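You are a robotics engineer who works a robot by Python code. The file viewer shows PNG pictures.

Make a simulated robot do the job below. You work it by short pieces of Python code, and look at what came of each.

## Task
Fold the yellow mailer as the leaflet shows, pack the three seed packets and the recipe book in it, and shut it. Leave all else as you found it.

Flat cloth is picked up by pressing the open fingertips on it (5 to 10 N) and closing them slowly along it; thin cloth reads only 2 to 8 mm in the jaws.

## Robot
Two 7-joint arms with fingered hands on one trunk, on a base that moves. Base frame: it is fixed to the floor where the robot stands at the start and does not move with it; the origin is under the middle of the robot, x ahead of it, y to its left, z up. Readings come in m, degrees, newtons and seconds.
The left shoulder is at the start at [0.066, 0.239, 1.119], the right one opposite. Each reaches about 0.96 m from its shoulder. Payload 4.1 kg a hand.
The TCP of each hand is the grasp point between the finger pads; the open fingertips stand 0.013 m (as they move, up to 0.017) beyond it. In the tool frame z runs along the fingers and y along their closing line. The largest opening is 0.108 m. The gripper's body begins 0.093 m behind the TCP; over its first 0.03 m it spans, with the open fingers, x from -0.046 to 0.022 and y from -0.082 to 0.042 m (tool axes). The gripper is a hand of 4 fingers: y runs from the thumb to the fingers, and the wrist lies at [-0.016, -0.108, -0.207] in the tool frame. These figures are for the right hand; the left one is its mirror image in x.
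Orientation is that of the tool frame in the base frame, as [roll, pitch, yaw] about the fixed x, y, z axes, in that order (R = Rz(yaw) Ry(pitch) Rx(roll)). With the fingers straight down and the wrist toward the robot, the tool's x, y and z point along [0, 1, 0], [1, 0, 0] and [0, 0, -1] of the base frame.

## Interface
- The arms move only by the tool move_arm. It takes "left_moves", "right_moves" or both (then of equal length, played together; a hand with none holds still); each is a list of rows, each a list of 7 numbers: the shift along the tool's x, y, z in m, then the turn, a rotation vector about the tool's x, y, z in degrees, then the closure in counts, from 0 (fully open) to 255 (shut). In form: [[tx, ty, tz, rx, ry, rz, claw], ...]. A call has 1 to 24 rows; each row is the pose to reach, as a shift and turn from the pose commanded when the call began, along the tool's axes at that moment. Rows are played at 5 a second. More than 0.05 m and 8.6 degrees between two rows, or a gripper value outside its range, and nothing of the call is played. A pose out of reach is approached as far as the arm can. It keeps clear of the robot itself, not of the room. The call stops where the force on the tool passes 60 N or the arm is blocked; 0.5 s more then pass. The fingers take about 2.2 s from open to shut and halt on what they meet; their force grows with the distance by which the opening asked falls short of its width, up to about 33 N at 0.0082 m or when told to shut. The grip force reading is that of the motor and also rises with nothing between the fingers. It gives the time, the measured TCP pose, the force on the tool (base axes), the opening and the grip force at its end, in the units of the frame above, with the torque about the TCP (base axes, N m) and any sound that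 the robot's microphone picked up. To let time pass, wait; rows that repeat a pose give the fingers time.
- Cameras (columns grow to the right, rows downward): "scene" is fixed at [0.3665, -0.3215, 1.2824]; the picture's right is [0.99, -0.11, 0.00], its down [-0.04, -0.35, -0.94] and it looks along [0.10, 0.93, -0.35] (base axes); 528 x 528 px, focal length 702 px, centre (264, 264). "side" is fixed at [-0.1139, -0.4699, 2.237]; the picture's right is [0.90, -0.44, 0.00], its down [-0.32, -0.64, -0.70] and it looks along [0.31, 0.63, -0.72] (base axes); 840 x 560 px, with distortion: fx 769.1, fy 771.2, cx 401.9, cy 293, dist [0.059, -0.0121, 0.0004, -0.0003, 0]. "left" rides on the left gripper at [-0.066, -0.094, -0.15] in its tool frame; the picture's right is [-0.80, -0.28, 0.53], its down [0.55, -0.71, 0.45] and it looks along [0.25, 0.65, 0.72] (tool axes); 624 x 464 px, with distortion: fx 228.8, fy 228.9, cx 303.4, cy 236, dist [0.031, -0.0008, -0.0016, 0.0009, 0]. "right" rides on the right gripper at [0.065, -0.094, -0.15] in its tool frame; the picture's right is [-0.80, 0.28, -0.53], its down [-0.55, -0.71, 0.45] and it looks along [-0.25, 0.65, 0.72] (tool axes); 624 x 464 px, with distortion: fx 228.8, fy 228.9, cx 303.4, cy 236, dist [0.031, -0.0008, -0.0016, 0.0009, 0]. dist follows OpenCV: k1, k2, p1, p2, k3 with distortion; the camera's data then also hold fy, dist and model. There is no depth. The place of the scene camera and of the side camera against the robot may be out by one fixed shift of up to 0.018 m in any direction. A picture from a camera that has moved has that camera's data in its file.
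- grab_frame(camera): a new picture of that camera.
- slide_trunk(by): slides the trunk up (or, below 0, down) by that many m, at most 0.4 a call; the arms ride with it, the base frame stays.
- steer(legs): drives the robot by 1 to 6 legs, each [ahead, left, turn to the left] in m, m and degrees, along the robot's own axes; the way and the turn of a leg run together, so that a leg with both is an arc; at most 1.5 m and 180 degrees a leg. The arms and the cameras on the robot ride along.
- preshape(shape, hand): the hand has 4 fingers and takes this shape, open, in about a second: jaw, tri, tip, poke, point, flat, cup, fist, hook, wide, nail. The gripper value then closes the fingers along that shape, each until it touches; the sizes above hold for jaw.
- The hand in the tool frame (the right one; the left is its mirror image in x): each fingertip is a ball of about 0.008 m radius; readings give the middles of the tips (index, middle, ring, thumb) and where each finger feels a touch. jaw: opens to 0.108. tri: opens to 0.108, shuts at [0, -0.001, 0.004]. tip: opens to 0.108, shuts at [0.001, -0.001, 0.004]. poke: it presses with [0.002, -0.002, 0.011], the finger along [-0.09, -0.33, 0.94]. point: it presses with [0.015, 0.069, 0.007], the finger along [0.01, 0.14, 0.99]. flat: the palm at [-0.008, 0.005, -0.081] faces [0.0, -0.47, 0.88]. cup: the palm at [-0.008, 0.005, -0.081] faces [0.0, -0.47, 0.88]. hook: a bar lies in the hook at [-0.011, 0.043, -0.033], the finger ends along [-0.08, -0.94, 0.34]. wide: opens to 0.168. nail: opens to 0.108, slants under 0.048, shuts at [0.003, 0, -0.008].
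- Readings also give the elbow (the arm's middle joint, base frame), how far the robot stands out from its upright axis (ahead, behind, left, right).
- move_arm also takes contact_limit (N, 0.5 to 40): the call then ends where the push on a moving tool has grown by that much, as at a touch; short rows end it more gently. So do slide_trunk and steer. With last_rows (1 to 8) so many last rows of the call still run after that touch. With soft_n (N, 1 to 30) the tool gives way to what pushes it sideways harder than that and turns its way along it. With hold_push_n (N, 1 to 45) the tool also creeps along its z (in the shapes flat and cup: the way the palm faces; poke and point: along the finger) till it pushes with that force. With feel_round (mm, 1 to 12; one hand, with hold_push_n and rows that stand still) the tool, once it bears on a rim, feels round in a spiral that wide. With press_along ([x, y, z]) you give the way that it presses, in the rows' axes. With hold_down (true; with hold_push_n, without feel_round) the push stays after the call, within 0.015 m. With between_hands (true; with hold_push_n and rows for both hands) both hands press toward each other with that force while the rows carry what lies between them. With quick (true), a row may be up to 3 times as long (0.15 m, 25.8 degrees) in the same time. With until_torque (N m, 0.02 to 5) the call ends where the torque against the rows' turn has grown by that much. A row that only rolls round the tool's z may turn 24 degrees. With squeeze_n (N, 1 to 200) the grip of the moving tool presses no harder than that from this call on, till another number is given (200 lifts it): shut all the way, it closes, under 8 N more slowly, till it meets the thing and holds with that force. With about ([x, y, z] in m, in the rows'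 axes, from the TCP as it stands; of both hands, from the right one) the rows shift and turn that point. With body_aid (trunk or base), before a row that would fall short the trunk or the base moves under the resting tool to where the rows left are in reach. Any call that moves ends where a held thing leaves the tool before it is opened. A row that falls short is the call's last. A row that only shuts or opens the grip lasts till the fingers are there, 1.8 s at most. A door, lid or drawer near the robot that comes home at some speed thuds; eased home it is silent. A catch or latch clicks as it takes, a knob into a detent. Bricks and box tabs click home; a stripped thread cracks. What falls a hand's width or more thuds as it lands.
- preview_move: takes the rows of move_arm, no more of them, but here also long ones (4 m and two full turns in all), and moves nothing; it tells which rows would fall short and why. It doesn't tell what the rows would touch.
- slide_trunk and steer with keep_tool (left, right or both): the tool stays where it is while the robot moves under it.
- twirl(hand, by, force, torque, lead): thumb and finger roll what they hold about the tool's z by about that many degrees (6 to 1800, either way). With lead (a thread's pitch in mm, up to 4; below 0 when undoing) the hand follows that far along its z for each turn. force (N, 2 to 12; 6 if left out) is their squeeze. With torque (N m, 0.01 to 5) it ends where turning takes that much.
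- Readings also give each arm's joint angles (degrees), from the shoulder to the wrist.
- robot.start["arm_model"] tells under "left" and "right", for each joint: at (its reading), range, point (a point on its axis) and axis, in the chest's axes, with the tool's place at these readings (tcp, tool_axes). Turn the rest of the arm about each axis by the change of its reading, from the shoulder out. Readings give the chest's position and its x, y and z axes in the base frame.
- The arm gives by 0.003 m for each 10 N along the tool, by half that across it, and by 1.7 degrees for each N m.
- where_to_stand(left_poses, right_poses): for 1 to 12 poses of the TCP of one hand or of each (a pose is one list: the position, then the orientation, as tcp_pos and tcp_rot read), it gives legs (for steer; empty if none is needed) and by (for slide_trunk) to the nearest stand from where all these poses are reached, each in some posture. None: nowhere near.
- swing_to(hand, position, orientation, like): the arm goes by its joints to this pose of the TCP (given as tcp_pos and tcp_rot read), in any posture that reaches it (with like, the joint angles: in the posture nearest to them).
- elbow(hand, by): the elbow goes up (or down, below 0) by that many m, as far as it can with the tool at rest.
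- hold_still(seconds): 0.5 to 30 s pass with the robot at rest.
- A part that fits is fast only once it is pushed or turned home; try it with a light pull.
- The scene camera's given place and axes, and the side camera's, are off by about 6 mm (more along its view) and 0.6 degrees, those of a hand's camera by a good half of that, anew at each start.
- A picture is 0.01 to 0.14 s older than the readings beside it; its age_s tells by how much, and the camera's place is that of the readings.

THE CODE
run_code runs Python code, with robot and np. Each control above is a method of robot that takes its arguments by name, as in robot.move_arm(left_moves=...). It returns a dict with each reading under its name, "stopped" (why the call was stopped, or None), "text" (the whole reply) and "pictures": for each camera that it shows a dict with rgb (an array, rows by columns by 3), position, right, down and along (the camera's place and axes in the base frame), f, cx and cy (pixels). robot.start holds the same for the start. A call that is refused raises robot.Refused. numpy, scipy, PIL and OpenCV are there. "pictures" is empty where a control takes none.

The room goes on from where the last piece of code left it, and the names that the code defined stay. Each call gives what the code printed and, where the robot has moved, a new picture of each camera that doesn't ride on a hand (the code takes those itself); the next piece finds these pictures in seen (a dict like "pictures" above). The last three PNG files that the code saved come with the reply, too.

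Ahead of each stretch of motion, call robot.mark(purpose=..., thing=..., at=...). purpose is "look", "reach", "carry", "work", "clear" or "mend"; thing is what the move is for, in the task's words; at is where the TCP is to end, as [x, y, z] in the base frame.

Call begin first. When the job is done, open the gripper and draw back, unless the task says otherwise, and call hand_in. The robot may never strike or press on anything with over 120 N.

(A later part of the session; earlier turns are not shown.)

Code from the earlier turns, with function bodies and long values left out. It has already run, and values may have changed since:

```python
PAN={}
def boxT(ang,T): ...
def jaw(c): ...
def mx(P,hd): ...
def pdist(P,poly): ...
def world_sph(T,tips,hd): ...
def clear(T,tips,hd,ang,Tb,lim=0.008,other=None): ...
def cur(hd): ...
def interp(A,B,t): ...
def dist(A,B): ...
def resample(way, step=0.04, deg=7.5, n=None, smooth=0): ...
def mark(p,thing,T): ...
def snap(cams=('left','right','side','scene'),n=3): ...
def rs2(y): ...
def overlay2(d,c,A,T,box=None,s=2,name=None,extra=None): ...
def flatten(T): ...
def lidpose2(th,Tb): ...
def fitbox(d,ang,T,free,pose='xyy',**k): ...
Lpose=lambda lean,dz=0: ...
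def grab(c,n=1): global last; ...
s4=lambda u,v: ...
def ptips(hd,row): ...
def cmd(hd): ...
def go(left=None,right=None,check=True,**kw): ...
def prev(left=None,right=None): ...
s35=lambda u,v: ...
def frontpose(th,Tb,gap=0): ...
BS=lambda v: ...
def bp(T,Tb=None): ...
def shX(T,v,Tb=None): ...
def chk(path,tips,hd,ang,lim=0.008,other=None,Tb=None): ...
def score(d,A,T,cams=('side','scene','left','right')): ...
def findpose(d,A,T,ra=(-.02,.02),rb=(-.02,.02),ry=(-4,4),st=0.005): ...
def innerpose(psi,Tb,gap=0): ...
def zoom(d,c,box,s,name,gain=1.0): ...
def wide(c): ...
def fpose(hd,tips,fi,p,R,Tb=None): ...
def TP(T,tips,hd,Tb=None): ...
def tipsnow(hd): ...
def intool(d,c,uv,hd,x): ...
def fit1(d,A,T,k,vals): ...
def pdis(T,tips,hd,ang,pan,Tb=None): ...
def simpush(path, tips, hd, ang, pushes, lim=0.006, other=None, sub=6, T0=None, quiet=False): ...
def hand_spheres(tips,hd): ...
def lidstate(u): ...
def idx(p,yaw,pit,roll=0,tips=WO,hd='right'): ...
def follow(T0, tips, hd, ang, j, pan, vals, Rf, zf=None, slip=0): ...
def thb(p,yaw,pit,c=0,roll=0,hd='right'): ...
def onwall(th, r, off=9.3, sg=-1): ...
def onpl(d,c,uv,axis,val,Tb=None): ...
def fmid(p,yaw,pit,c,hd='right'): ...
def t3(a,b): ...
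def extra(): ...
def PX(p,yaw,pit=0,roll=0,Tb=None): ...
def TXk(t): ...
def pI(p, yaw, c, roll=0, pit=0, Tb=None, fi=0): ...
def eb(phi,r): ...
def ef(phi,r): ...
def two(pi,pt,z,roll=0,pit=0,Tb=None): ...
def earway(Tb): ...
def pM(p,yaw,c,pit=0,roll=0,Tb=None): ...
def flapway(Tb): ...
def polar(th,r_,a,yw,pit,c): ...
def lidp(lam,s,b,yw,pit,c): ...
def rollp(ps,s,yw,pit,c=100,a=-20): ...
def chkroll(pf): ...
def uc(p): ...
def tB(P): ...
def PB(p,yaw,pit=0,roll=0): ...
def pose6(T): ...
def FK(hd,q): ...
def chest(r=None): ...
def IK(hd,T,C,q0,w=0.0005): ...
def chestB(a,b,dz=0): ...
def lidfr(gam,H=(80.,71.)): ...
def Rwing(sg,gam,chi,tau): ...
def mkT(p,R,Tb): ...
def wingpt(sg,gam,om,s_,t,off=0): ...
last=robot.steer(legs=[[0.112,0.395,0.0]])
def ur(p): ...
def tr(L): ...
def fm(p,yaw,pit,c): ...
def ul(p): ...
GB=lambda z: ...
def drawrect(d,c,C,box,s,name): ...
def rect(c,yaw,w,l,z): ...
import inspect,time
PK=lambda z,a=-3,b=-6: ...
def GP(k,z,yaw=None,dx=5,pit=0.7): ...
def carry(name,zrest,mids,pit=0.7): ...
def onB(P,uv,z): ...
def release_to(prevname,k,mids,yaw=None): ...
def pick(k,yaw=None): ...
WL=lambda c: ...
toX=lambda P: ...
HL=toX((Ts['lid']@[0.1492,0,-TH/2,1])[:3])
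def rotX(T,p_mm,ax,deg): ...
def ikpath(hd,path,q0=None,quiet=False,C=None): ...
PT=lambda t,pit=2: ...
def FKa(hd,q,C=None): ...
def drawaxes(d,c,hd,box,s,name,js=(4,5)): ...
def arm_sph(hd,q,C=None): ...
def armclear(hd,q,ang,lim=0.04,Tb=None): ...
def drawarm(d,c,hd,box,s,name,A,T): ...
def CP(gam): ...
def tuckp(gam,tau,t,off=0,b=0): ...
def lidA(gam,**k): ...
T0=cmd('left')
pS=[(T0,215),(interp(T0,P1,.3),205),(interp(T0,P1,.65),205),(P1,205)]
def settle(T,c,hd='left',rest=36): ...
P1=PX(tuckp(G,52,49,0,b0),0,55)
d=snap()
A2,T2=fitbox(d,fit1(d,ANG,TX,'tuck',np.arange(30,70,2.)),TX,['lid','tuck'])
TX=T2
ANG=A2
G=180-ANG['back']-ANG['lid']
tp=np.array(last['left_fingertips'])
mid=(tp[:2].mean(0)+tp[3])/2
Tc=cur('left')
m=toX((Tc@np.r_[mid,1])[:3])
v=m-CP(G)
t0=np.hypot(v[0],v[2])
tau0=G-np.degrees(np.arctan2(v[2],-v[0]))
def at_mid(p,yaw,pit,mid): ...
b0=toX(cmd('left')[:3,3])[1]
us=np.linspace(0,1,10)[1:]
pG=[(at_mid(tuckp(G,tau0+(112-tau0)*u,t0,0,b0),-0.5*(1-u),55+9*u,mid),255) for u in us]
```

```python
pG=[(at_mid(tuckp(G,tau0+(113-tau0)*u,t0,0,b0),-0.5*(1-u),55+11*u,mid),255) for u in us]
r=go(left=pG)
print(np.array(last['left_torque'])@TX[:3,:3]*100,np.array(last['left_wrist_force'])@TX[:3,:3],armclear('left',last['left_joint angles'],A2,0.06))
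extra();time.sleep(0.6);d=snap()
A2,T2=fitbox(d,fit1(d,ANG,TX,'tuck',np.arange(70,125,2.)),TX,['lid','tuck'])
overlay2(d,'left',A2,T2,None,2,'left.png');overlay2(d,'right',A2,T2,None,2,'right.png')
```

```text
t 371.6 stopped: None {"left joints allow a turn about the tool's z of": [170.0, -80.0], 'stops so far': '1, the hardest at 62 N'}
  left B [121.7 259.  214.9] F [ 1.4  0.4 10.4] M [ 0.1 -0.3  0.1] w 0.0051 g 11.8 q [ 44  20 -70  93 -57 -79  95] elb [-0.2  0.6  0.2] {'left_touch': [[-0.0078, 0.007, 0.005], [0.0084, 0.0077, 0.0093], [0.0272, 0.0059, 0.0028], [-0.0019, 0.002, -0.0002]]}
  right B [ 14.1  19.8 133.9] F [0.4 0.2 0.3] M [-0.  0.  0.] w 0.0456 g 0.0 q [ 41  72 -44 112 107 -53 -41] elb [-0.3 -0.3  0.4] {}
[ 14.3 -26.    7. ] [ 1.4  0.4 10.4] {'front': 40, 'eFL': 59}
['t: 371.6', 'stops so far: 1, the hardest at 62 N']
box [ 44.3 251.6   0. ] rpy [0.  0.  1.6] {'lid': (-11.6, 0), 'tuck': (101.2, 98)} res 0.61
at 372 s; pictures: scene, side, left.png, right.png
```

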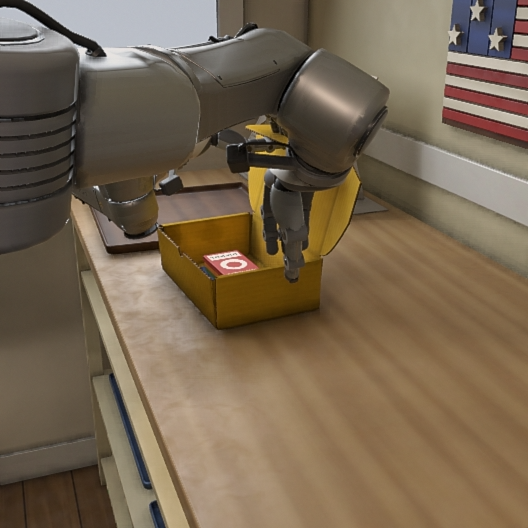

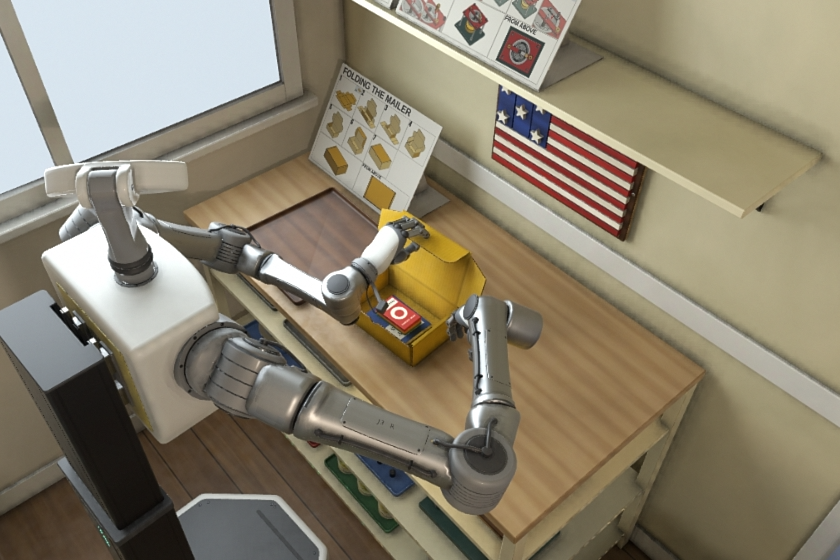

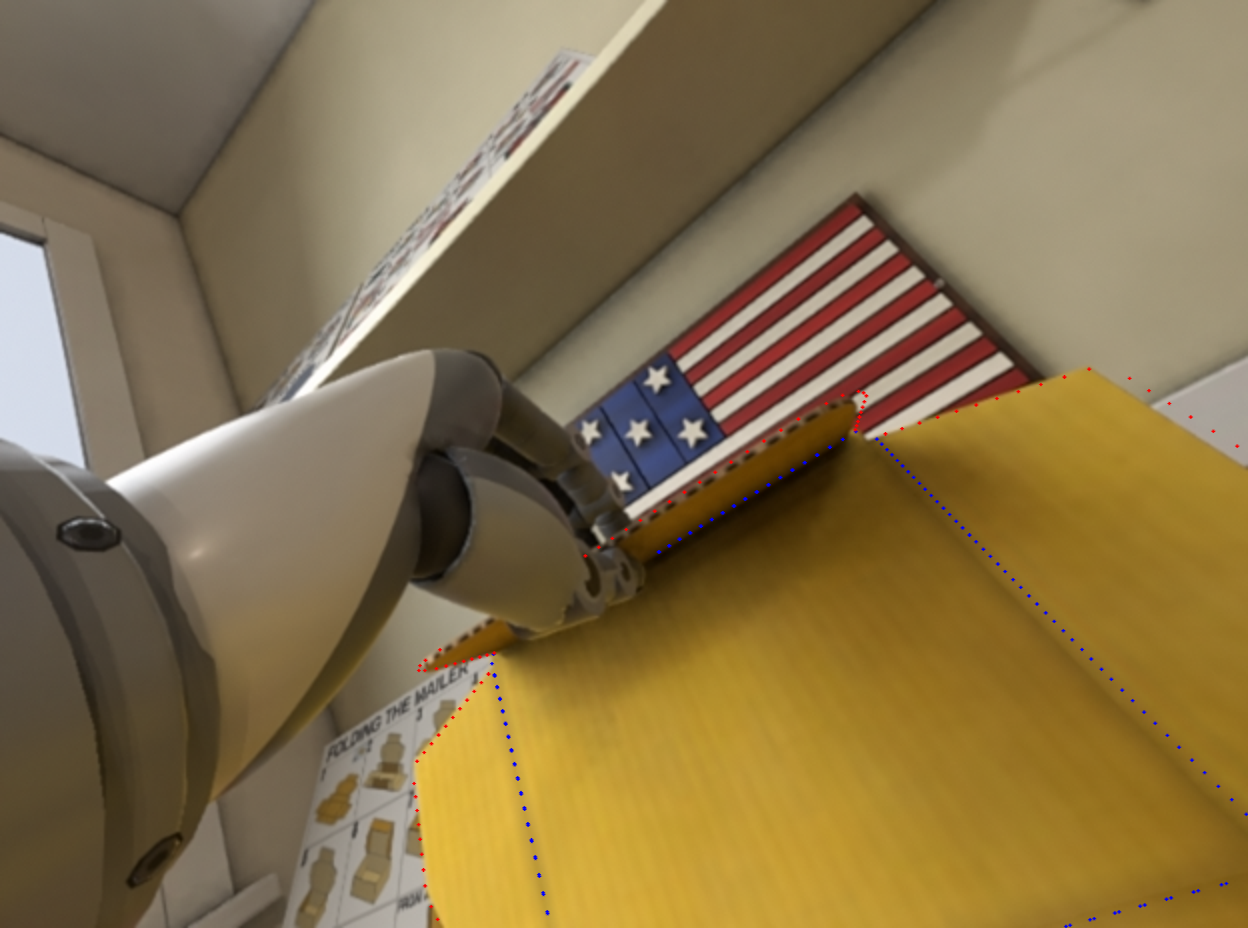

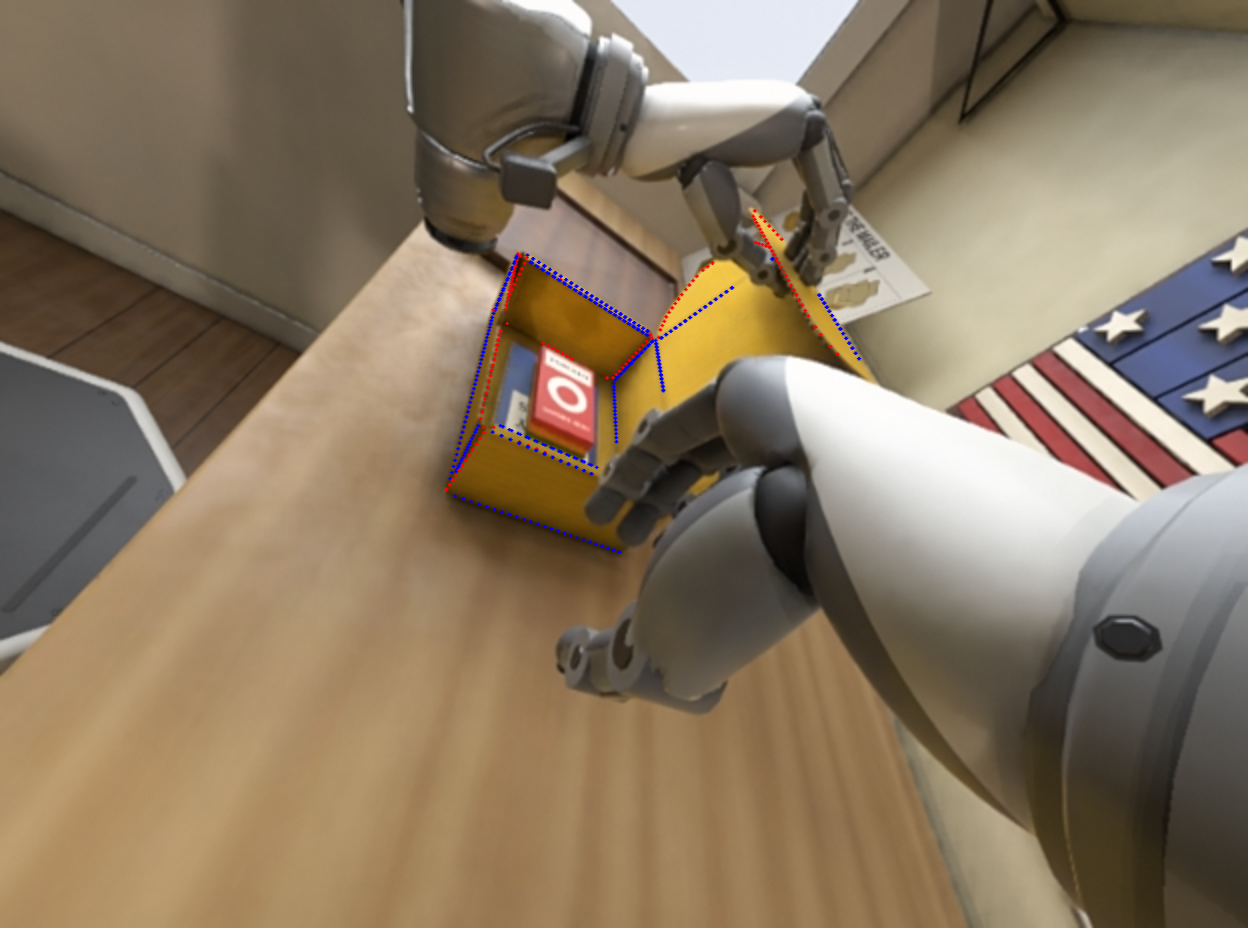

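```python
TX=T2;ANG=A2
HH=(HL[0],HL[2])
def lidfr(gam,H=None):
    H=HH if H is None else H
    g=np.radians(gam); return np.array([H[0],0,H[1]]),np.array([-np.cos(g),0,np.sin(g)]),np.array([-np.sin(g),0,-np.cos(g)])
SG={'left':1,'right':-1}
TIP={'left':wide,'right':jaw}
def cl_for(hd,half):   # closure for tip half-distance in mm
    j=np.clip((61.25-half)/(61.25-8.4)*255,0,255); return j if hd=='right' else 91+j/255*164
def pinchW(hd,gam,om,chi,s_=100,t=26,tau=0,back=0):
    sg=SG[hd];R=Rwing(sg,gam,chi,tau);p=wingpt(sg,gam,om,s_,t)-R[:,2]*(3.3+back);return mkT(p,R,TX)
def cgrip(hd,gam,om,chi,half,s_=108,t=43,tau=0,off=9.3,roll=0):
    sg=SG[hd];R=Rwing(sg,gam+roll,chi,tau);c=cl_for(hd,half);th=mx(TIP[hd](c)[3],hd)*1000
    return mkT(wingpt(sg,gam,om,s_,t,off)-R@th,R,TX),c
G=108
def seq(hd):
    w0={'left':1,'right':11}[hd]
    return [('app',pinchW(hd,G,w0,64-w0,back=65)),('pinch',pinchW(hd,G,w0,64-w0)),('mid',pinchW(hd,G,35,30)),('end',pinchW(hd,G,80,18)),
     ('out',pinchW(hd,G,55,35,back=60)),('turn',pinchW(hd,G,30,80,back=75)),('c0',cgrip(hd,G,40,120,31)[0]),('c1',cgrip(hd,G-5,100,120,31)[0]),
     ('c2',cgrip(hd,80,100,120,31)[0]),('c3',cgrip(hd,58,100,120,31)[0]),('c4',cgrip(hd,36,100,120,31)[0])]
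QS={}
for hd in('left','right'):
    print(hd,last[hd+'_joint angles']);q=np.array(last[hd+'_joint angles']);Tp=cmd(hd)
    for n,T in seq(hd):
        p=resample([(Tp,0),(T,0)],0.04,12);o=ikpath(hd,p,q,quiet=True);q=o[-1][0];Tp=T;QS[hd,n]=q
        print('  %-6s'%n,toX(T[:3,3]).round(0),'q',q.round(0).astype(int),'err %.1f %.1f'%(max(x[1] for x in o),max(x[2] for x in o)),'elb',o[-1][3][3].round(0),'wr',o[-1][3][5].round(0),armclear(hd,q,lidA(G if n[0]!='c' or n<'c2' else 60),0.05))
```

```text
left [43.9, 19.5, -69.6, 93.3, -57.0, -78.8, 94.6]
  app    [ 82. 195. 177.] q [ 18  43 -35 112   5 -31 141] err 0.0 0.0 elb [-375.  523.  157.] wr [-104.  330.  220.] {}
  pinch  [110. 137. 167.] q [ 23  34 -38 105   1 -34 140] err 0.0 0.0 elb [-340.  471.  138.] wr [-76. 273. 211.] {}
  mid    [ 95. 131. 172.] q [ 22  14 -38 105 -34 -70 147] err 0.0 0.0 elb [-350.  350.   85.] wr [-132.  141.  229.] {}
  end    [ 85. 114. 176.] q [ 24   7 -41 100 -46 -82 149] err 0.0 0.0 elb [-341.  297.   85.] wr [-139.   75.  231.] {}
  out    [ 42. 159. 189.] q [ 15  21 -38 119 -29 -70 143] err 0.0 0.0 elb [-388.  398.   81.] wr [-183.  190.  245.] {}
  turn   [ 87. 208. 175.] q [ 28  57 -50 102  20  -3 141] err 0.0 0.0 elb [-338.  576.  243.] wr [-54. 393. 204.] {}
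  c0     [123. 134. 174.] q [ 61  38 -93  45  23  67 160] err 0.0 0.0 elb [-178.  429.  294.] wr [127. 367. 156.] {'table': 59}
  c1     [ 91.  97. 183.] q [ 59  42 -88  61  20  55 152] err 0.0 0.0 elb [-189.  456.  299.] wr [ 97. 330. 165.] {'table': 70}
  c2     [ 46.  97. 178.] q [ 52  46 -79  72  14  50 130] err 0.0 0.0 elb [-218.  488.  280.] wr [ 59. 330. 163.] {'table': 68}
  c3     [  9.  97. 157.] q [ 45  46 -72  77   8  49 109] err 0.0 0.0 elb [-246.  503.  252.] wr [ 26. 330. 148.] {'table': 53}
  c4     [-18.  97. 124.] q [ 39  45 -66  78   1  51  88] err 0.0 0.0 elb [-271.  504.  221.] wr [  1. 330. 122.] {'table': 26}
right [41.3, 72.1, -43.8, 111.7, 107.2, -53.0, -41.2]
  app    [  68. -188.  181.] q [ 74  71 -98 118 163  43  30] err 0.0 0.0 elb [-291. -493.  455.] wr [-138. -288.  231.] {}
  pinch  [ 105. -136.  169.] q [  86   58 -113  111  163   50   42] err 0.0 0.0 elb [-219. -421.  478.] wr [-100. -237.  219.] {}
  mid    [  95. -131.  172.] q [ 17  18 -14 116 163  63 -58] err 7.2 7.2 elb [-394. -294.   83.] wr [-135. -120.  216.] {}
  end    [  85. -114.  176.] q [ 19  11 -16 118 152  74 -59] err 0.0 0.0 elb [-386. -251.   76.] wr [-139.  -75.  231.] {}
  out    [  42. -159.  189.] q [ 54  63 -76 126 163  73  10] err 9.5 8.6 elb [-296. -485.  349.] wr [-191. -196.  203.] {}
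  turn   [  87. -208.  175.] q [  93   57 -145   99  100   54  103] err 1.6 1.5 elb [-220. -416.  504.] wr [ -54. -393.  204.] {}
  c0     [ 123. -134.  174.] q [  67   27 -146   20   69   94  159] err 0.6 0.2 elb [-184. -292.  285.] wr [ 126. -367.  157.] {'table': 60}
  c1     [ 91. -97. 183.] q [  80   36 -143   57   66   83  136] err 0.0 0.0 elb [-165. -322.  388.] wr [  96. -330.  165.] {}
  c2     [ 46. -97. 178.] q [  82   42 -140   70   63   79  107] err 0.0 0.0 elb [-176. -354.  413.] wr [  59. -330.  164.] {}
  c3     [  9. -97. 157.] q [  80   46 -136   78   59   78   80] err 0.0 0.0 elb [-189. -378.  411.] wr [  26. -330.  149.] {}
  c4     [-18. -97. 124.] q [  76   48 -132   80   55   78   56] err 0.0 0.0 elb [-201. -394.  392.] wr [   1. -330.  122.] {'table': 60}
at 372 s; pictures: scene, side
```

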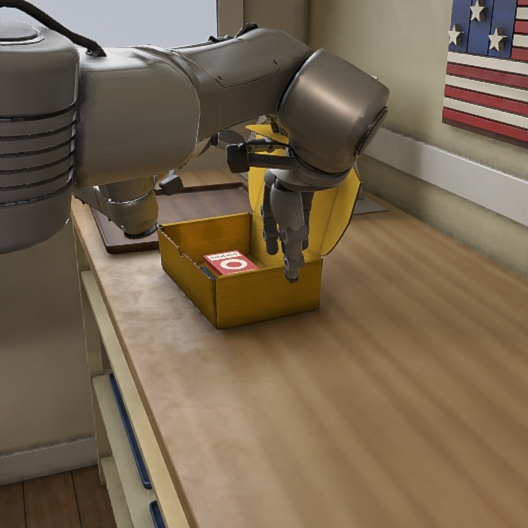

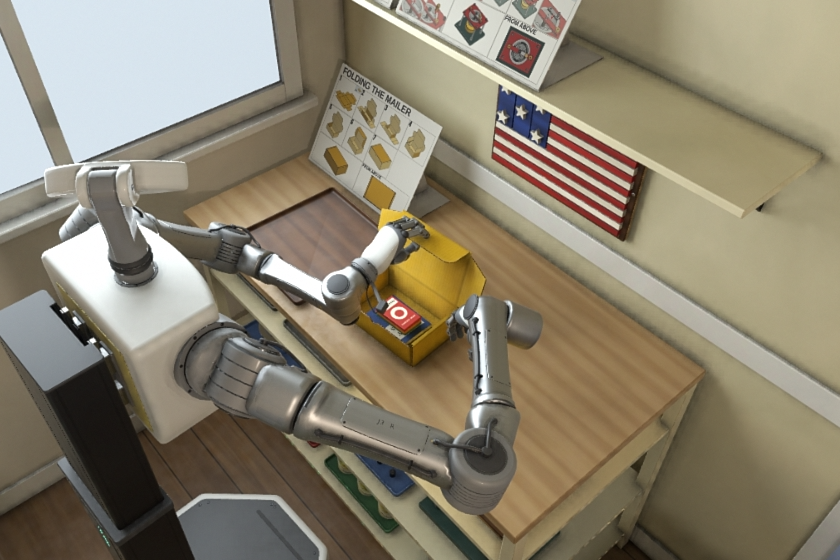

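```python
C=chest()
qa,e,g=IK('right',seq('right')[0][1],C,QS['left','app']);print(qa.round(0),e,g)
q=qa;Tp=seq('right')[0][1]
for n,T in seq('right')[1:]:
    p=resample([(Tp,0),(T,0)],0.04,12);o=ikpath('right',p,q,quiet=True);q=o[-1][0];Tp=T;QS['right',n]=q
    print('  %-6s'%n,toX(T[:3,3]).round(0),'q',q.round(0).astype(int),'err %.1f %.1f'%(max(x[1] for x in o),max(x[2] for x in o)),'elb',o[-1][3][3].round(0),'wr',o[-1][3][5].round(0),armclear('right',q,lidA(G if n[0]!='c' or n<'c2' else 60),0.05))
q0=np.array(last['right_joint angles'])
AW=lidA(G,tuck=52)
for u in np.linspace(0,1,11):
    q=q0+(qa-q0)*u;T=C@FK('right',q)[0];R=TX[:3,:3].T@T[:3,:3]
    print(round(u,1),toX(T[:3,3]).round(0),'z',R[:,2].round(2)*10,'y',R[:,1].round(2)*10,clear(T,jaw(130),'right',AW,TX,0.03))
```

```text
[ 15.  46. -32. 114.   3. -35. 142.] 3.320888171510137e-05 1.2446474418892039e-05
  pinch  [ 105. -136.  169.] q [ 21  38 -35 107   0 -37 141] err 0.0 0.0 elb [-384. -404.  144.] wr [-100. -236.  219.] {}
  mid    [  95. -131.  172.] q [ 20  24 -35 109 -25 -63 146] err 0.0 0.0 elb [-382. -323.   98.] wr [-132. -141.  229.] {}
  end    [  85. -114.  176.] q [ 22  16 -38 106 -38 -77 147] err 0.0 0.0 elb [-369. -270.   87.] wr [-139.  -75.  232.] {}
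  out    [  42. -159.  189.] q [ 14  32 -33 121 -19 -62 144] err 0.0 0.0 elb [-427. -373.  105.] wr [-183. -189.  246.] {}
  turn   [  87. -208.  175.] q [ 37  64 -62  92  21  14 147] err 0.0 0.0 elb [-360. -508.  298.] wr [ -54. -393.  204.] {}
  c0     [ 123. -134.  174.] q [  67   27 -146   20   69   94  159] err 0.6 0.2 elb [-184. -292.  285.] wr [ 126. -367.  157.] {'table': 60}
  c1     [ 91. -97. 183.] q [  80   36 -143   57   66   83  136] err 0.0 0.0 elb [-165. -322.  388.] wr [  96. -330.  165.] {}
  c2     [ 46. -97. 178.] q [  82   42 -139   70   63   79  107] err 0.0 0.0 elb [-176. -354.  413.] wr [  59. -330.  164.] {}
  c3     [  9. -97. 157.] q [  80   46 -136   78   59   78   81] err 0.0 0.0 elb [-189. -378.  411.] wr [  26. -330.  149.] {}
  c4     [-18. -97. 124.] q [  76   48 -132   80   55   78   56] err 0.0 0.0 elb [-201. -394.  392.] wr [   1. -330.  122.] {'table': 60}
0.0 [ -41. -234.  135.] z [ 0.4  1.4 -9.9] y [2.7 9.5 1.4] {}
0.1 [ -28. -232.  121.] z [-0.3  1.4 -9.9] y [4.9 8.7 1.1] {}
0.2 [ -14. -227.  111.] z [-0.7  1.9 -9.8] y [6.8 7.3 1. ] {}
0.3 [   1. -220.  106.] z [-0.7  2.7 -9.6] y [8.3 5.4 0.9] {}
0.4 [  16. -212.  105.] z [-0.4  3.8 -9.3] y [9.4 3.3 0.9] {}
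0.5 [  31. -204.  109.] z [ 0.2  4.9 -8.7] y [9.9 1.1 0.9] {'wR': 'idx2:23'}
0.6 [  45. -197.  117.] z [ 1.2  6.  -7.9] y [ 9.9 -1.   0.7] {'wR': 'idxT:18'}
0.7 [  57. -192.  129.] z [ 2.3  7.  -6.8] y [ 9.6 -2.9  0.3] {'wR': 'idxT:13'}
0.8 [  65. -188.  145.] z [ 3.5  7.7 -5.4] y [ 9.  -4.4 -0.4] {'wR': 'idxT:17'}
0.9 [  69. -187.  162.] z [ 4.7  8.  -3.7] y [ 8.3 -5.5 -1.4] {'wR': 'idxT:21'}
1.0 [  68. -188.  181.] z [ 5.7  8.  -1.9] y [ 7.6 -6.  -2.5] {'wR': 'idxT:26'}
at 372 s; pictures: none, as the robot has not moved
```

```python
G=108
T0=cmd('left');b0=toX(T0[:3,3])[1]
cO=round(cl_for('left',34));cR=round(cl_for('right',34));print(cO,cR)
LA=pinchW('left',G,1,63,back=70);LP=pinchW('left',G,1,63)
RA=pinchW('right',G,11,53,back=70);RP=pinchW('right',G,11,53)
rel=[(PX((77,b0,222),0,64),205),(PX((74,b0,240),0,60),cO),(PX((62,b0,256),0,57),cO),(PX((35,b0+8,264),0,55),cO)]
Gs=G
for T,c in rel:
    G=106;print(c,settle(T,c,rest=52));G=Gs
M=interp(rel[-1][0],LA,0.5);M=M.copy();M[:3,3]=(TX@np.r_[np.array([5,125,232])/1000,1])[:3]
pl=rel+resample([rel[-1],(M,cO),(LA,cO)],0.04,8,n=17,smooth=2)+[(interp(LA,LP,u),cO) for u in(.4,.75,1)]
qa,e,g=IK('right',RA,C,qa)
wr=[(cmd('right'),150)]
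for u in np.linspace(0,1,9)[1:-1]:
    T=C@FK('right',q0+(qa-q0)*u)[0];wr.append((shX(T,np.array([-0.008,-0.02,0.025])*np.sin(np.pi*u)),150+(cR-150)*u))
wr.append((RA,cR))
pr=resample(wr,0.04,8,n=21,smooth=1)+[(interp(RA,RP,u),cR) for u in(.4,.75,1)]
AW=lidA(G,tuck=52,wL=1,wR=11)
ol=ikpath('left',pl,quiet=True);orr=ikpath('right',pr,quiet=True)
Tl,Tr=T0,cmd('right')
for (A,ca),(B,cb),x,y in zip(pl,pr,ol,orr):
    print('L',toX(A[:3,3]).round(0),round(dist(Tl,A)[1],1),x[0].round(0).astype(int),clear(A,wide(ca),'left',AW,TX,0.02),armclear('left',x[0],AW,0.04),'| R',round(dist(Tr,B)[1],1),y[0].round(0).astype(int),clear(B,jaw(cb),'right',AW,TX,0.02),armclear('right',y[0],AW,0.04));Tl,Tr=A,B
prev(left=pl,right=pr)
```

```text
176 131
205 (np.float64(79.0), np.str_('idxT'), 0, 'thumb', 31)
176 (np.float64(55.0), np.str_('rngT'), 1, 'thumb', 44)
176 (np.float64(52.0), np.str_('idxT'), 2, 'thumb', 47)
176 (np.float64(52.0), np.str_('idxT'), 22, 'thumb', 65)
L [ 77.   6. 222.] 2.0 [ 44  20 -68  95 -54 -79  92] {'tuck': 'mid2:-3'} {} | R 6.8 [ 42  72 -45 112 104 -51 -33] {} {}
L [ 74.   6. 240.] 4.0 [ 45  19 -66 100 -47 -81  86] {'tuck': 'rngT:-8'} {} | R 6.8 [ 42  72 -46 112 100 -49 -25] {} {}
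L [ 62.   6. 256.] 3.0 [ 46  19 -65 104 -43 -84  81] {'tuck': 'idxT:4'} {} | R 6.8 [ 41  73 -47 113  97 -46 -16] {} {}
L [ 35.  14. 264.] 2.0 [ 45  19 -65 110 -42 -88  77] {} {} | R 6.8 [ 41  73 -48 113  93 -44  -7] {} {}
L [ 31.  27. 260.] 5.8 [ 42  20 -63 113 -40 -87  80] {} {} | R 6.8 [ 40  73 -48 114  88 -43   2] {} {}
L [ 28.  40. 256.] 5.8 [ 40  22 -60 116 -39 -86  83] {} {} | R 6.8 [ 39  72 -48 114  84 -41  11] {} {}
L [ 24.  53. 253.] 5.8 [ 37  23 -58 118 -37 -84  86] {} {} | R 6.8 [ 38  72 -47 114  78 -40  21] {} {}
L [ 21.  66. 249.] 5.8 [ 34  24 -56 121 -35 -82  89] {} {} | R 6.8 [ 36  71 -46 115  73 -39  30] {} {}
L [ 18.  79. 245.] 5.8 [ 32  25 -53 123 -32 -80  92] {} {} | R 6.8 [ 34  70 -44 115  68 -39  39] {} {}
L [ 17.  91. 241.] 5.8 [ 29  26 -50 125 -30 -78  95] {} {} | R 6.8 [ 32  68 -42 115  62 -39  48] {} {}
L [ 16. 104. 236.] 5.8 [ 26  27 -47 126 -27 -75  98] {} {} | R 6.8 [ 29  66 -39 115  57 -40  56] {} {}
L [ 17. 115. 232.] 5.8 [ 24  28 -45 127 -24 -72 101] {} {} | R 6.8 [ 27  63 -36 115  52 -41  64] {} {}
L [ 19. 126. 227.] 5.8 [ 22  29 -42 127 -20 -68 104] {} {} | R 6.8 [ 24  60 -33 115  47 -42  71] {} {}
L [ 24. 136. 221.] 5.8 [ 20  30 -39 127 -16 -65 107] {} {} | R 6.8 [ 22  57 -30 116  43 -43  77] {} {}
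L [ 30. 146. 215.] 5.8 [ 18  30 -36 126 -12 -61 109] {} {} | R 6.8 [ 20  53 -27 116  39 -44  83] {} {}
L [ 36. 155. 209.] 5.8 [ 16  31 -33 125  -8 -57 112] {} {} | R 6.8 [ 18  49 -25 116  35 -45  88] {} {}
L [ 45. 164. 203.] 5.8 [ 15  31 -31 123  -4 -53 114] {} {} | R 6.8 [ 16  45 -22 116  31 -46  93] {} {}
L [ 53. 173. 197.] 5.8 [ 15  31 -28 121   1 -49 115] {} {} | R 6.8 [ 15  41 -20 116  28 -46  97] {} {}
L [ 62. 182. 190.] 5.8 [ 14  32 -27 119   6 -45 117] {} {} | R 6.8 [ 13  36 -17 116  25 -46 101] {} {}
L [ 71. 191. 184.] 5.8 [ 14  32 -25 117  11 -41 118] {} {} | R 6.8 [ 12  32 -15 117  22 -46 104] {} {}
L [ 80. 200. 177.] 5.8 [ 14  33 -24 114  16 -37 120] {} {} | R 6.8 [ 11  27 -13 117  19 -46 108] {} {}
L [ 92. 175. 173.] 0.0 [ 16  29 -25 112  14 -38 120] {'wL': 'idxT:10'} {} | R 0.0 [ 13  24 -15 114  16 -46 108] {'wR': 'idxT:10'} {}
L [102. 153. 170.] 0.0 [ 18  26 -26 109  12 -39 119] {'wL': 'rngT:12'} {} | R 0.0 [ 15  21 -16 111  14 -45 108] {'wR': 'rngT:13'} {}
L [110. 137. 167.] 0.0 [ 19  24 -27 107  10 -39 119] {'wL': 'idx2:19'} {} | R 0.0 [ 16  19 -17 109  12 -45 108] {'wR': 'idx2:19'} {}
every row is in reach
at 372 s; pictures: scene, side
```

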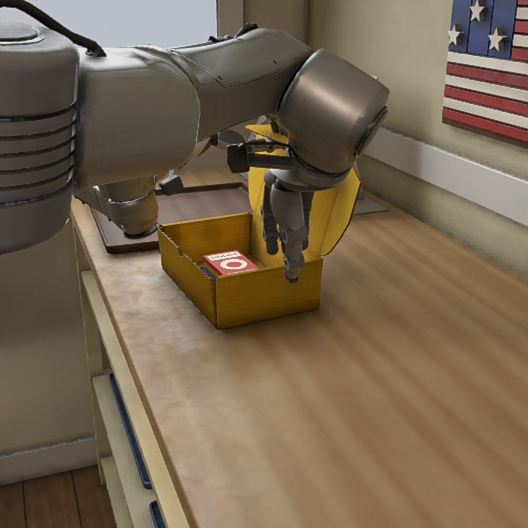

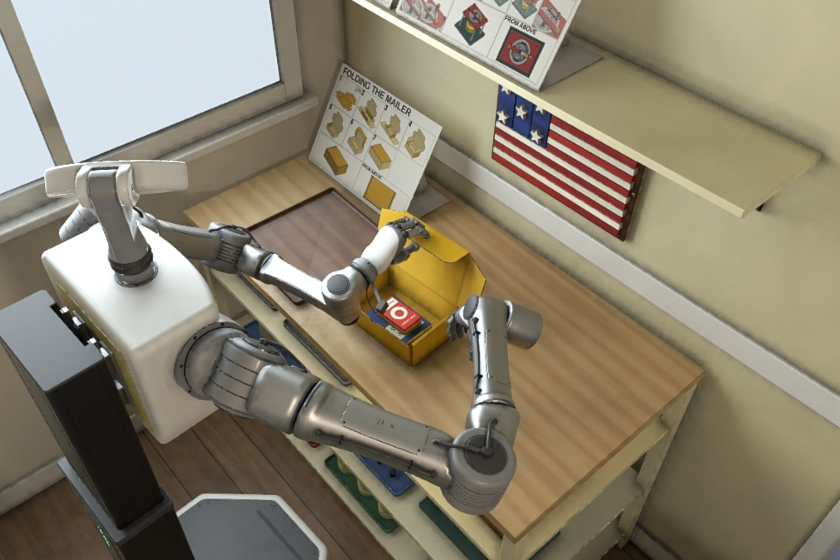

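```python
nB=-lidfr(G)[2]
LA2=shX(LA,nB*0.010);RA2=shX(RA,nB*0.010)
rel=[(PX((76,b0,229),0,63),cO),(PX((70,b0,246),0,59),cO),(PX((57,b0,259),0,56),cO),(PX((33,b0+10,264),0,55),cO)]
pl=rel+resample([rel[-1],(M,cO),(LA2,cO)],0.04,8,n=15,smooth=2)
wr[-1]=(RA2,cR)
pr=resample(wr,0.04,8,n=19,smooth=1)
print([clear(A,wide(ca),'left',AW,TX,0.02) for A,ca in pl[3:]],[clear(A,jaw(ca),'right',AW,TX,0.02) for A,ca in pr])
mark('clear','tuck flap of the mailer lid',rel[-1][0])
r=go(left=[(T0,cO+6)],squeeze_n=200)
mark('reach','wings of the mailer lid',LP)
r=go(left=pl,right=pr)
extra();time.sleep(0.8);d=snap()
A2,T2=fitbox(d,fit1(d,ANG,TX,'tuck',np.arange(30,80,2.)),TX,['lid','tuck','wL','wR'])
overlay2(d,'left',A2,T2,None,2,'left.png');overlay2(d,'right',A2,T2,None,2,'right.png')
```

```text
[{}, {}, {}, {}, {}, {}, {}, {}, {}, {}, {}, {}, {}, {'wL': 'idxT:18'}, {}, {}] [{}, {}, {}, {}, {}, {}, {}, {}, {}, {}, {}, {}, {}, {}, {}, {}, {}, {}, {}]
t 374.4 stopped: None {'left_mean force': [0.04, 0.74, 2.54], 'right_mean force': [-0.13, 0.09, 0.05], "left joints allow a turn about the tool's z of": [170.0, -80.0], 'stops so far': '1, the hardest at 62 N'}
  left B [122.4 259.9 218.5] F [0.4 0.8 1.6] M [0. 0. 0.] w 0.0516 g 0.1 q [ 44  20 -70  94 -57 -79  94] elb [-0.2  0.6  0.2] {'left_touch': [None, [0.0102, 0.0269, 0.0029], [0.028, 0.0278, 0.0], None]}
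  right B [ 14.4  19.6 133.9] F [ 0.3  0.4 -0.1] M [ 0. -0. -0.] w 0.0456 g 0.0 q [ 41  72 -44 112 107 -53 -41] elb [-0.3 -0.3  0.4] {}
t 379.1 stopped: None {"left joints allow a turn about the tool's z of": [360.0, -110.0], "right joints allow a turn about the tool's z of": [110.0, -360.0], 'stops so far': '1, the hardest at 62 N'}
  left B [127.8 454.4 173.5] F [ 0.5 -0.6 -0.8] M [-0. -0.  0.] w 0.0516 g 0.2 q [ 14  32 -24 113  17 -37 118] elb [-0.4  0.7  0.1] {}
  right B [123.8  61.1 178. ] F [ 0.  -0.5  1.3] M [ 0. -0.  0.] w 0.051 g 0.1 q [ 11  30 -15 115  18 -43 112] elb [-0.4 -0.1  0.1] {}
['t: 379.1', 'stops so far: 1, the hardest at 62 N']
box [ 44.6 252.5   0. ] rpy [0.  0.  1.4] {'lid': (-16.8, 0), 'tuck': (53.9, 168), 'wL': (1.1, 58), 'wR': (13.1, 82)} res 0.42
at 379 s; pictures: scene, side, left.png, right.png
```

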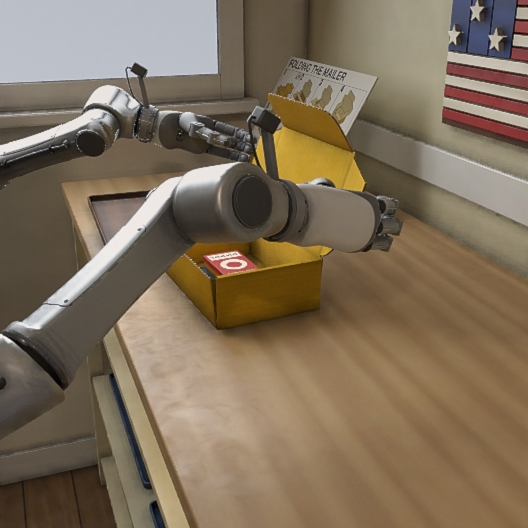

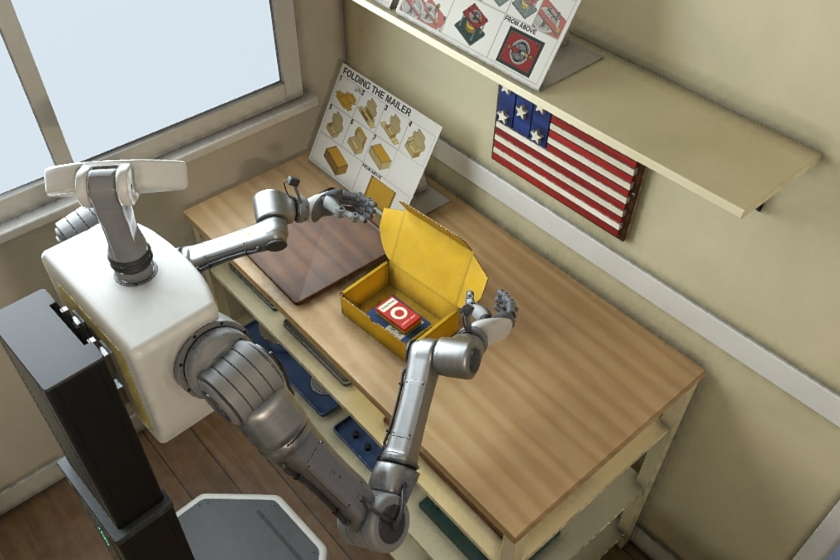

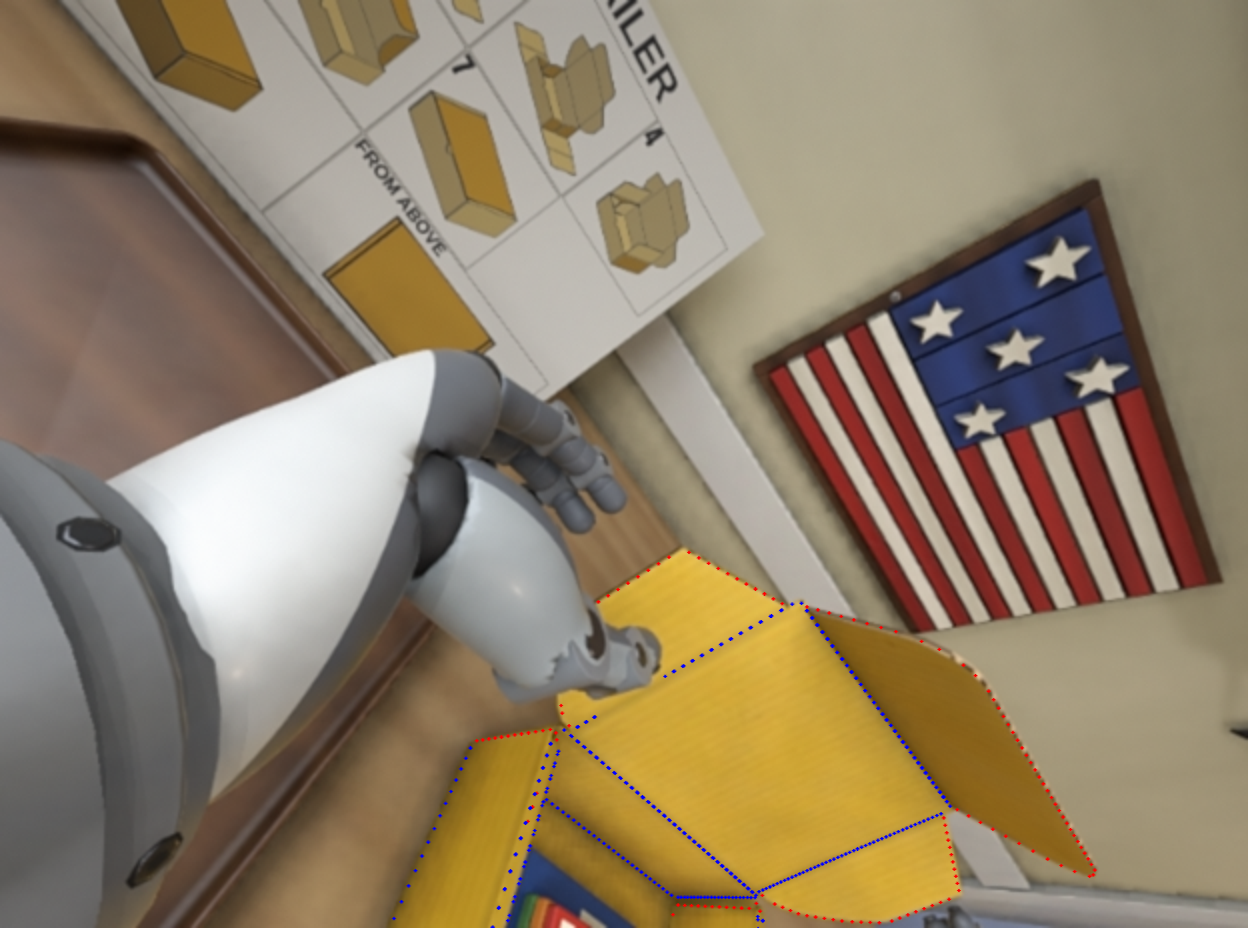

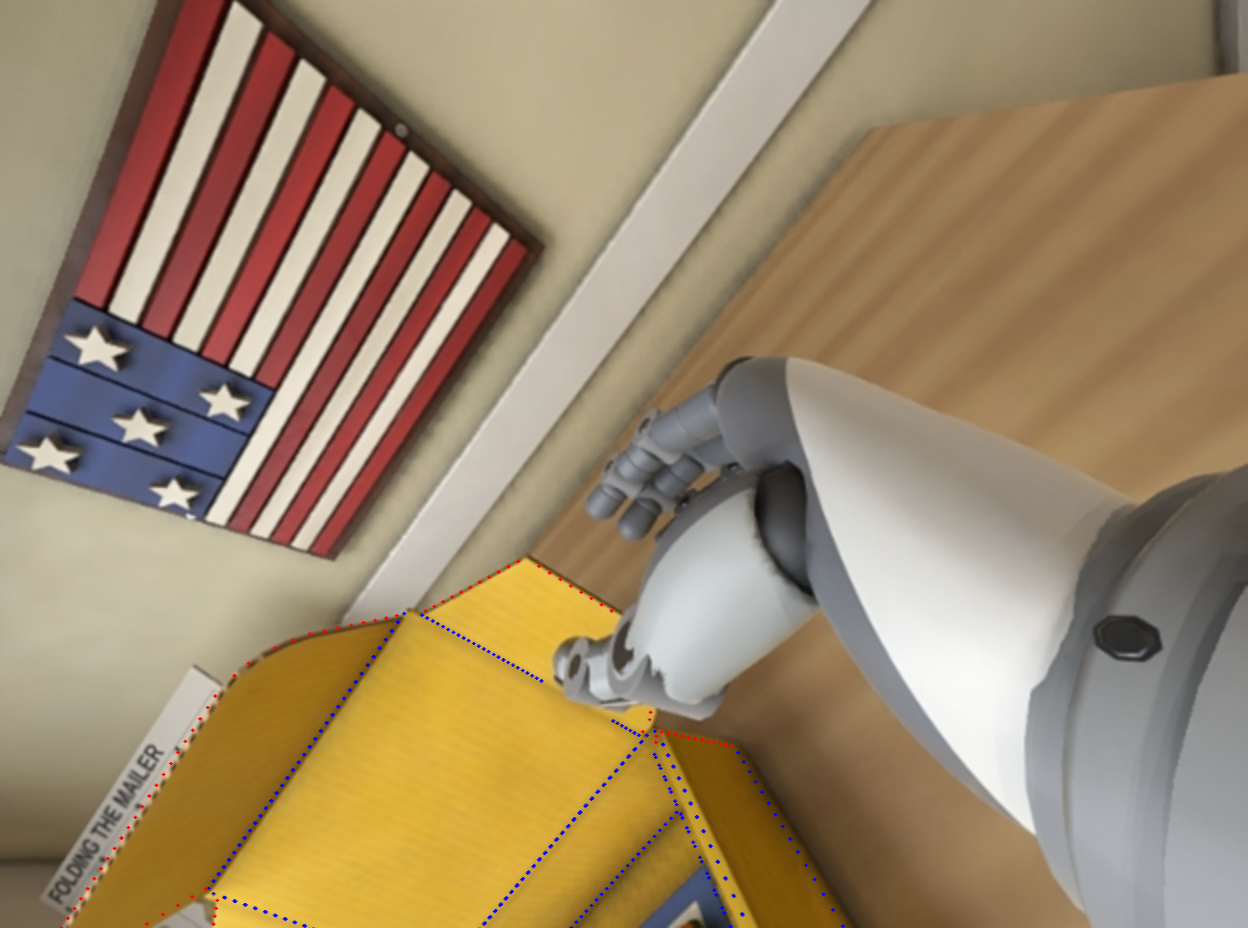

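```python
TX=T2;ANG=A2;G=180-ANG['back']-ANG['lid'];print(G)
tW=24;W0={'left':1.,'right':13.}
for lag in(22,25,28):
    T=pinchW('left',G,1,89-lag,t=tW);N,P,r=world_sph(T,wide(250),'left');Ti=np.linalg.inv(boxT(ANG,TX)['wL']);dd=pdist(P@Ti[:3,:3].T+Ti[:3,3],PAN['wL'][1])-r
    print(lag,{n:round(dd[N==n].min()*1000) for n in('idx1','idx2','idxT','mid2','midT','rng2','rngT','th3','th2')})
LP=pinchW('left',G,1,64,t=tW);RP=pinchW('right',G,13,52,t=tW)
pl=[(interp(cmd('left'),LP,u),cO) for u in(.35,.7,1)];pr=[(interp(cmd('right'),RP,u),cR) for u in(.35,.7,1)]
print([clear(A,wide(c),'left',ANG,TX,0.03) for A,c in pl],[clear(A,jaw(c),'right',ANG,TX,0.03) for A,c in pr])
r=go(left=pl,right=pr)
r=go(left=[(LP,215),(LP,255)],right=[(RP,193),(RP,255)],squeeze_n=15)
extra();time.sleep(1.0);d=snap()
A2,T2=fitbox(d,ANG,TX,['lid','tuck','wL','wR'])
overlay2(d,'left',A2,T2,None,2,'left.png');overlay2(d,'right',A2,T2,None,2,'right.png')
```

```text
110.46310341549473
22 {'idx1': 8, 'idx2': 5, 'idxT': 0, 'mid2': 11, 'midT': 0, 'rng2': 9, 'rngT': -1, 'th3': 1, 'th2': 18}
25 {'idx1': 6, 'idx2': 3, 'idxT': 0, 'mid2': 10, 'midT': 0, 'rng2': 8, 'rngT': -2, 'th3': 1, 'th2': 19}
28 {'idx1': 4, 'idx2': 1, 'idxT': 0, 'mid2': 9, 'midT': 0, 'rng2': 7, 'rngT': -2, 'th3': 0, 'th2': 19}
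[{'wL': 'idxT:12'}, {'wL': 'rngT:13'}, {'lid': 'th3:24', 'wL': 'idx2:19'}] [{'wR': 'idxT:14'}, {'wR': 'rngT:15'}, {'lid': 'th3:24', 'wR': 'idx2:19'}]
t 380.2 stopped: None {"left joints allow a turn about the tool's z of": [360.0, -110.0], "right joints allow a turn about the tool's z of": [110.0, -360.0], 'stops so far': '1, the hardest at 62 N'}
  left B [154.5 390.8 165. ] F [1.4 0.6 0.1] M [-0. -0. -0.] w 0.0516 g 0.0 q [ 20  25 -27 107  14 -41 119] elb [-0.3  0.7  0.1] {}
  right B [155.  122.2 166.5] F [0.6 0.2 0.2] M [ 0. -0. -0.] w 0.051 g 0.0 q [ 17  21 -19 110  10 -48 113] elb [-0.3 -0.1  0.1] {}
t 383.3 stopped: None {"left joints allow a turn about the tool's z of": [360.0, -110.0], "right joints allow a turn about the tool's z of": [110.0, -360.0], 'stops so far': '1, the hardest at 62 N'}
  left B [154.9 391.3 164.8] F [ 0.6 -2.3 -0.3] M [-0.  -0.1 -0.1] w 0.0 g 14.5 q [ 20  25 -27 107  14 -40 119] elb [-0.3  0.7  0.1] {'left_touch': [[-0.0095, 0.0007, 0.0017], [0.0087, 0.0006, 0.002], [0.0265, 0.0018, -0.0023], [-0.0014, -0.0032, 0.0048]]}
  right B [154.9 122.5 166.5] F [0.6 2.1 0.2] M [-0.  -0.1  0. ] w 0.0001 g 14.9 q [ 17  21 -19 110  11 -48 113] elb [-0.3 -0.1  0.1] {'right_touch': [[0.0081, 0.001, 0.0022], [-0.01, 0.0009, 0.0032], [-0.0275, 0.0027, -0.0019], [0.0004, -0.0037, 0.005]]}
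['t: 383.3', 'stops so far: 1, the hardest at 62 N']
box [ 44.6 254.    0. ] rpy [0.  0.  1.2] {'lid': (-18.7, 0), 'tuck': (53.3, 158), 'wL': (7.7, 46), 'wR': (20.0, 70)} res 0.45
at 383 s; pictures: scene, side, left.png, right.png
```

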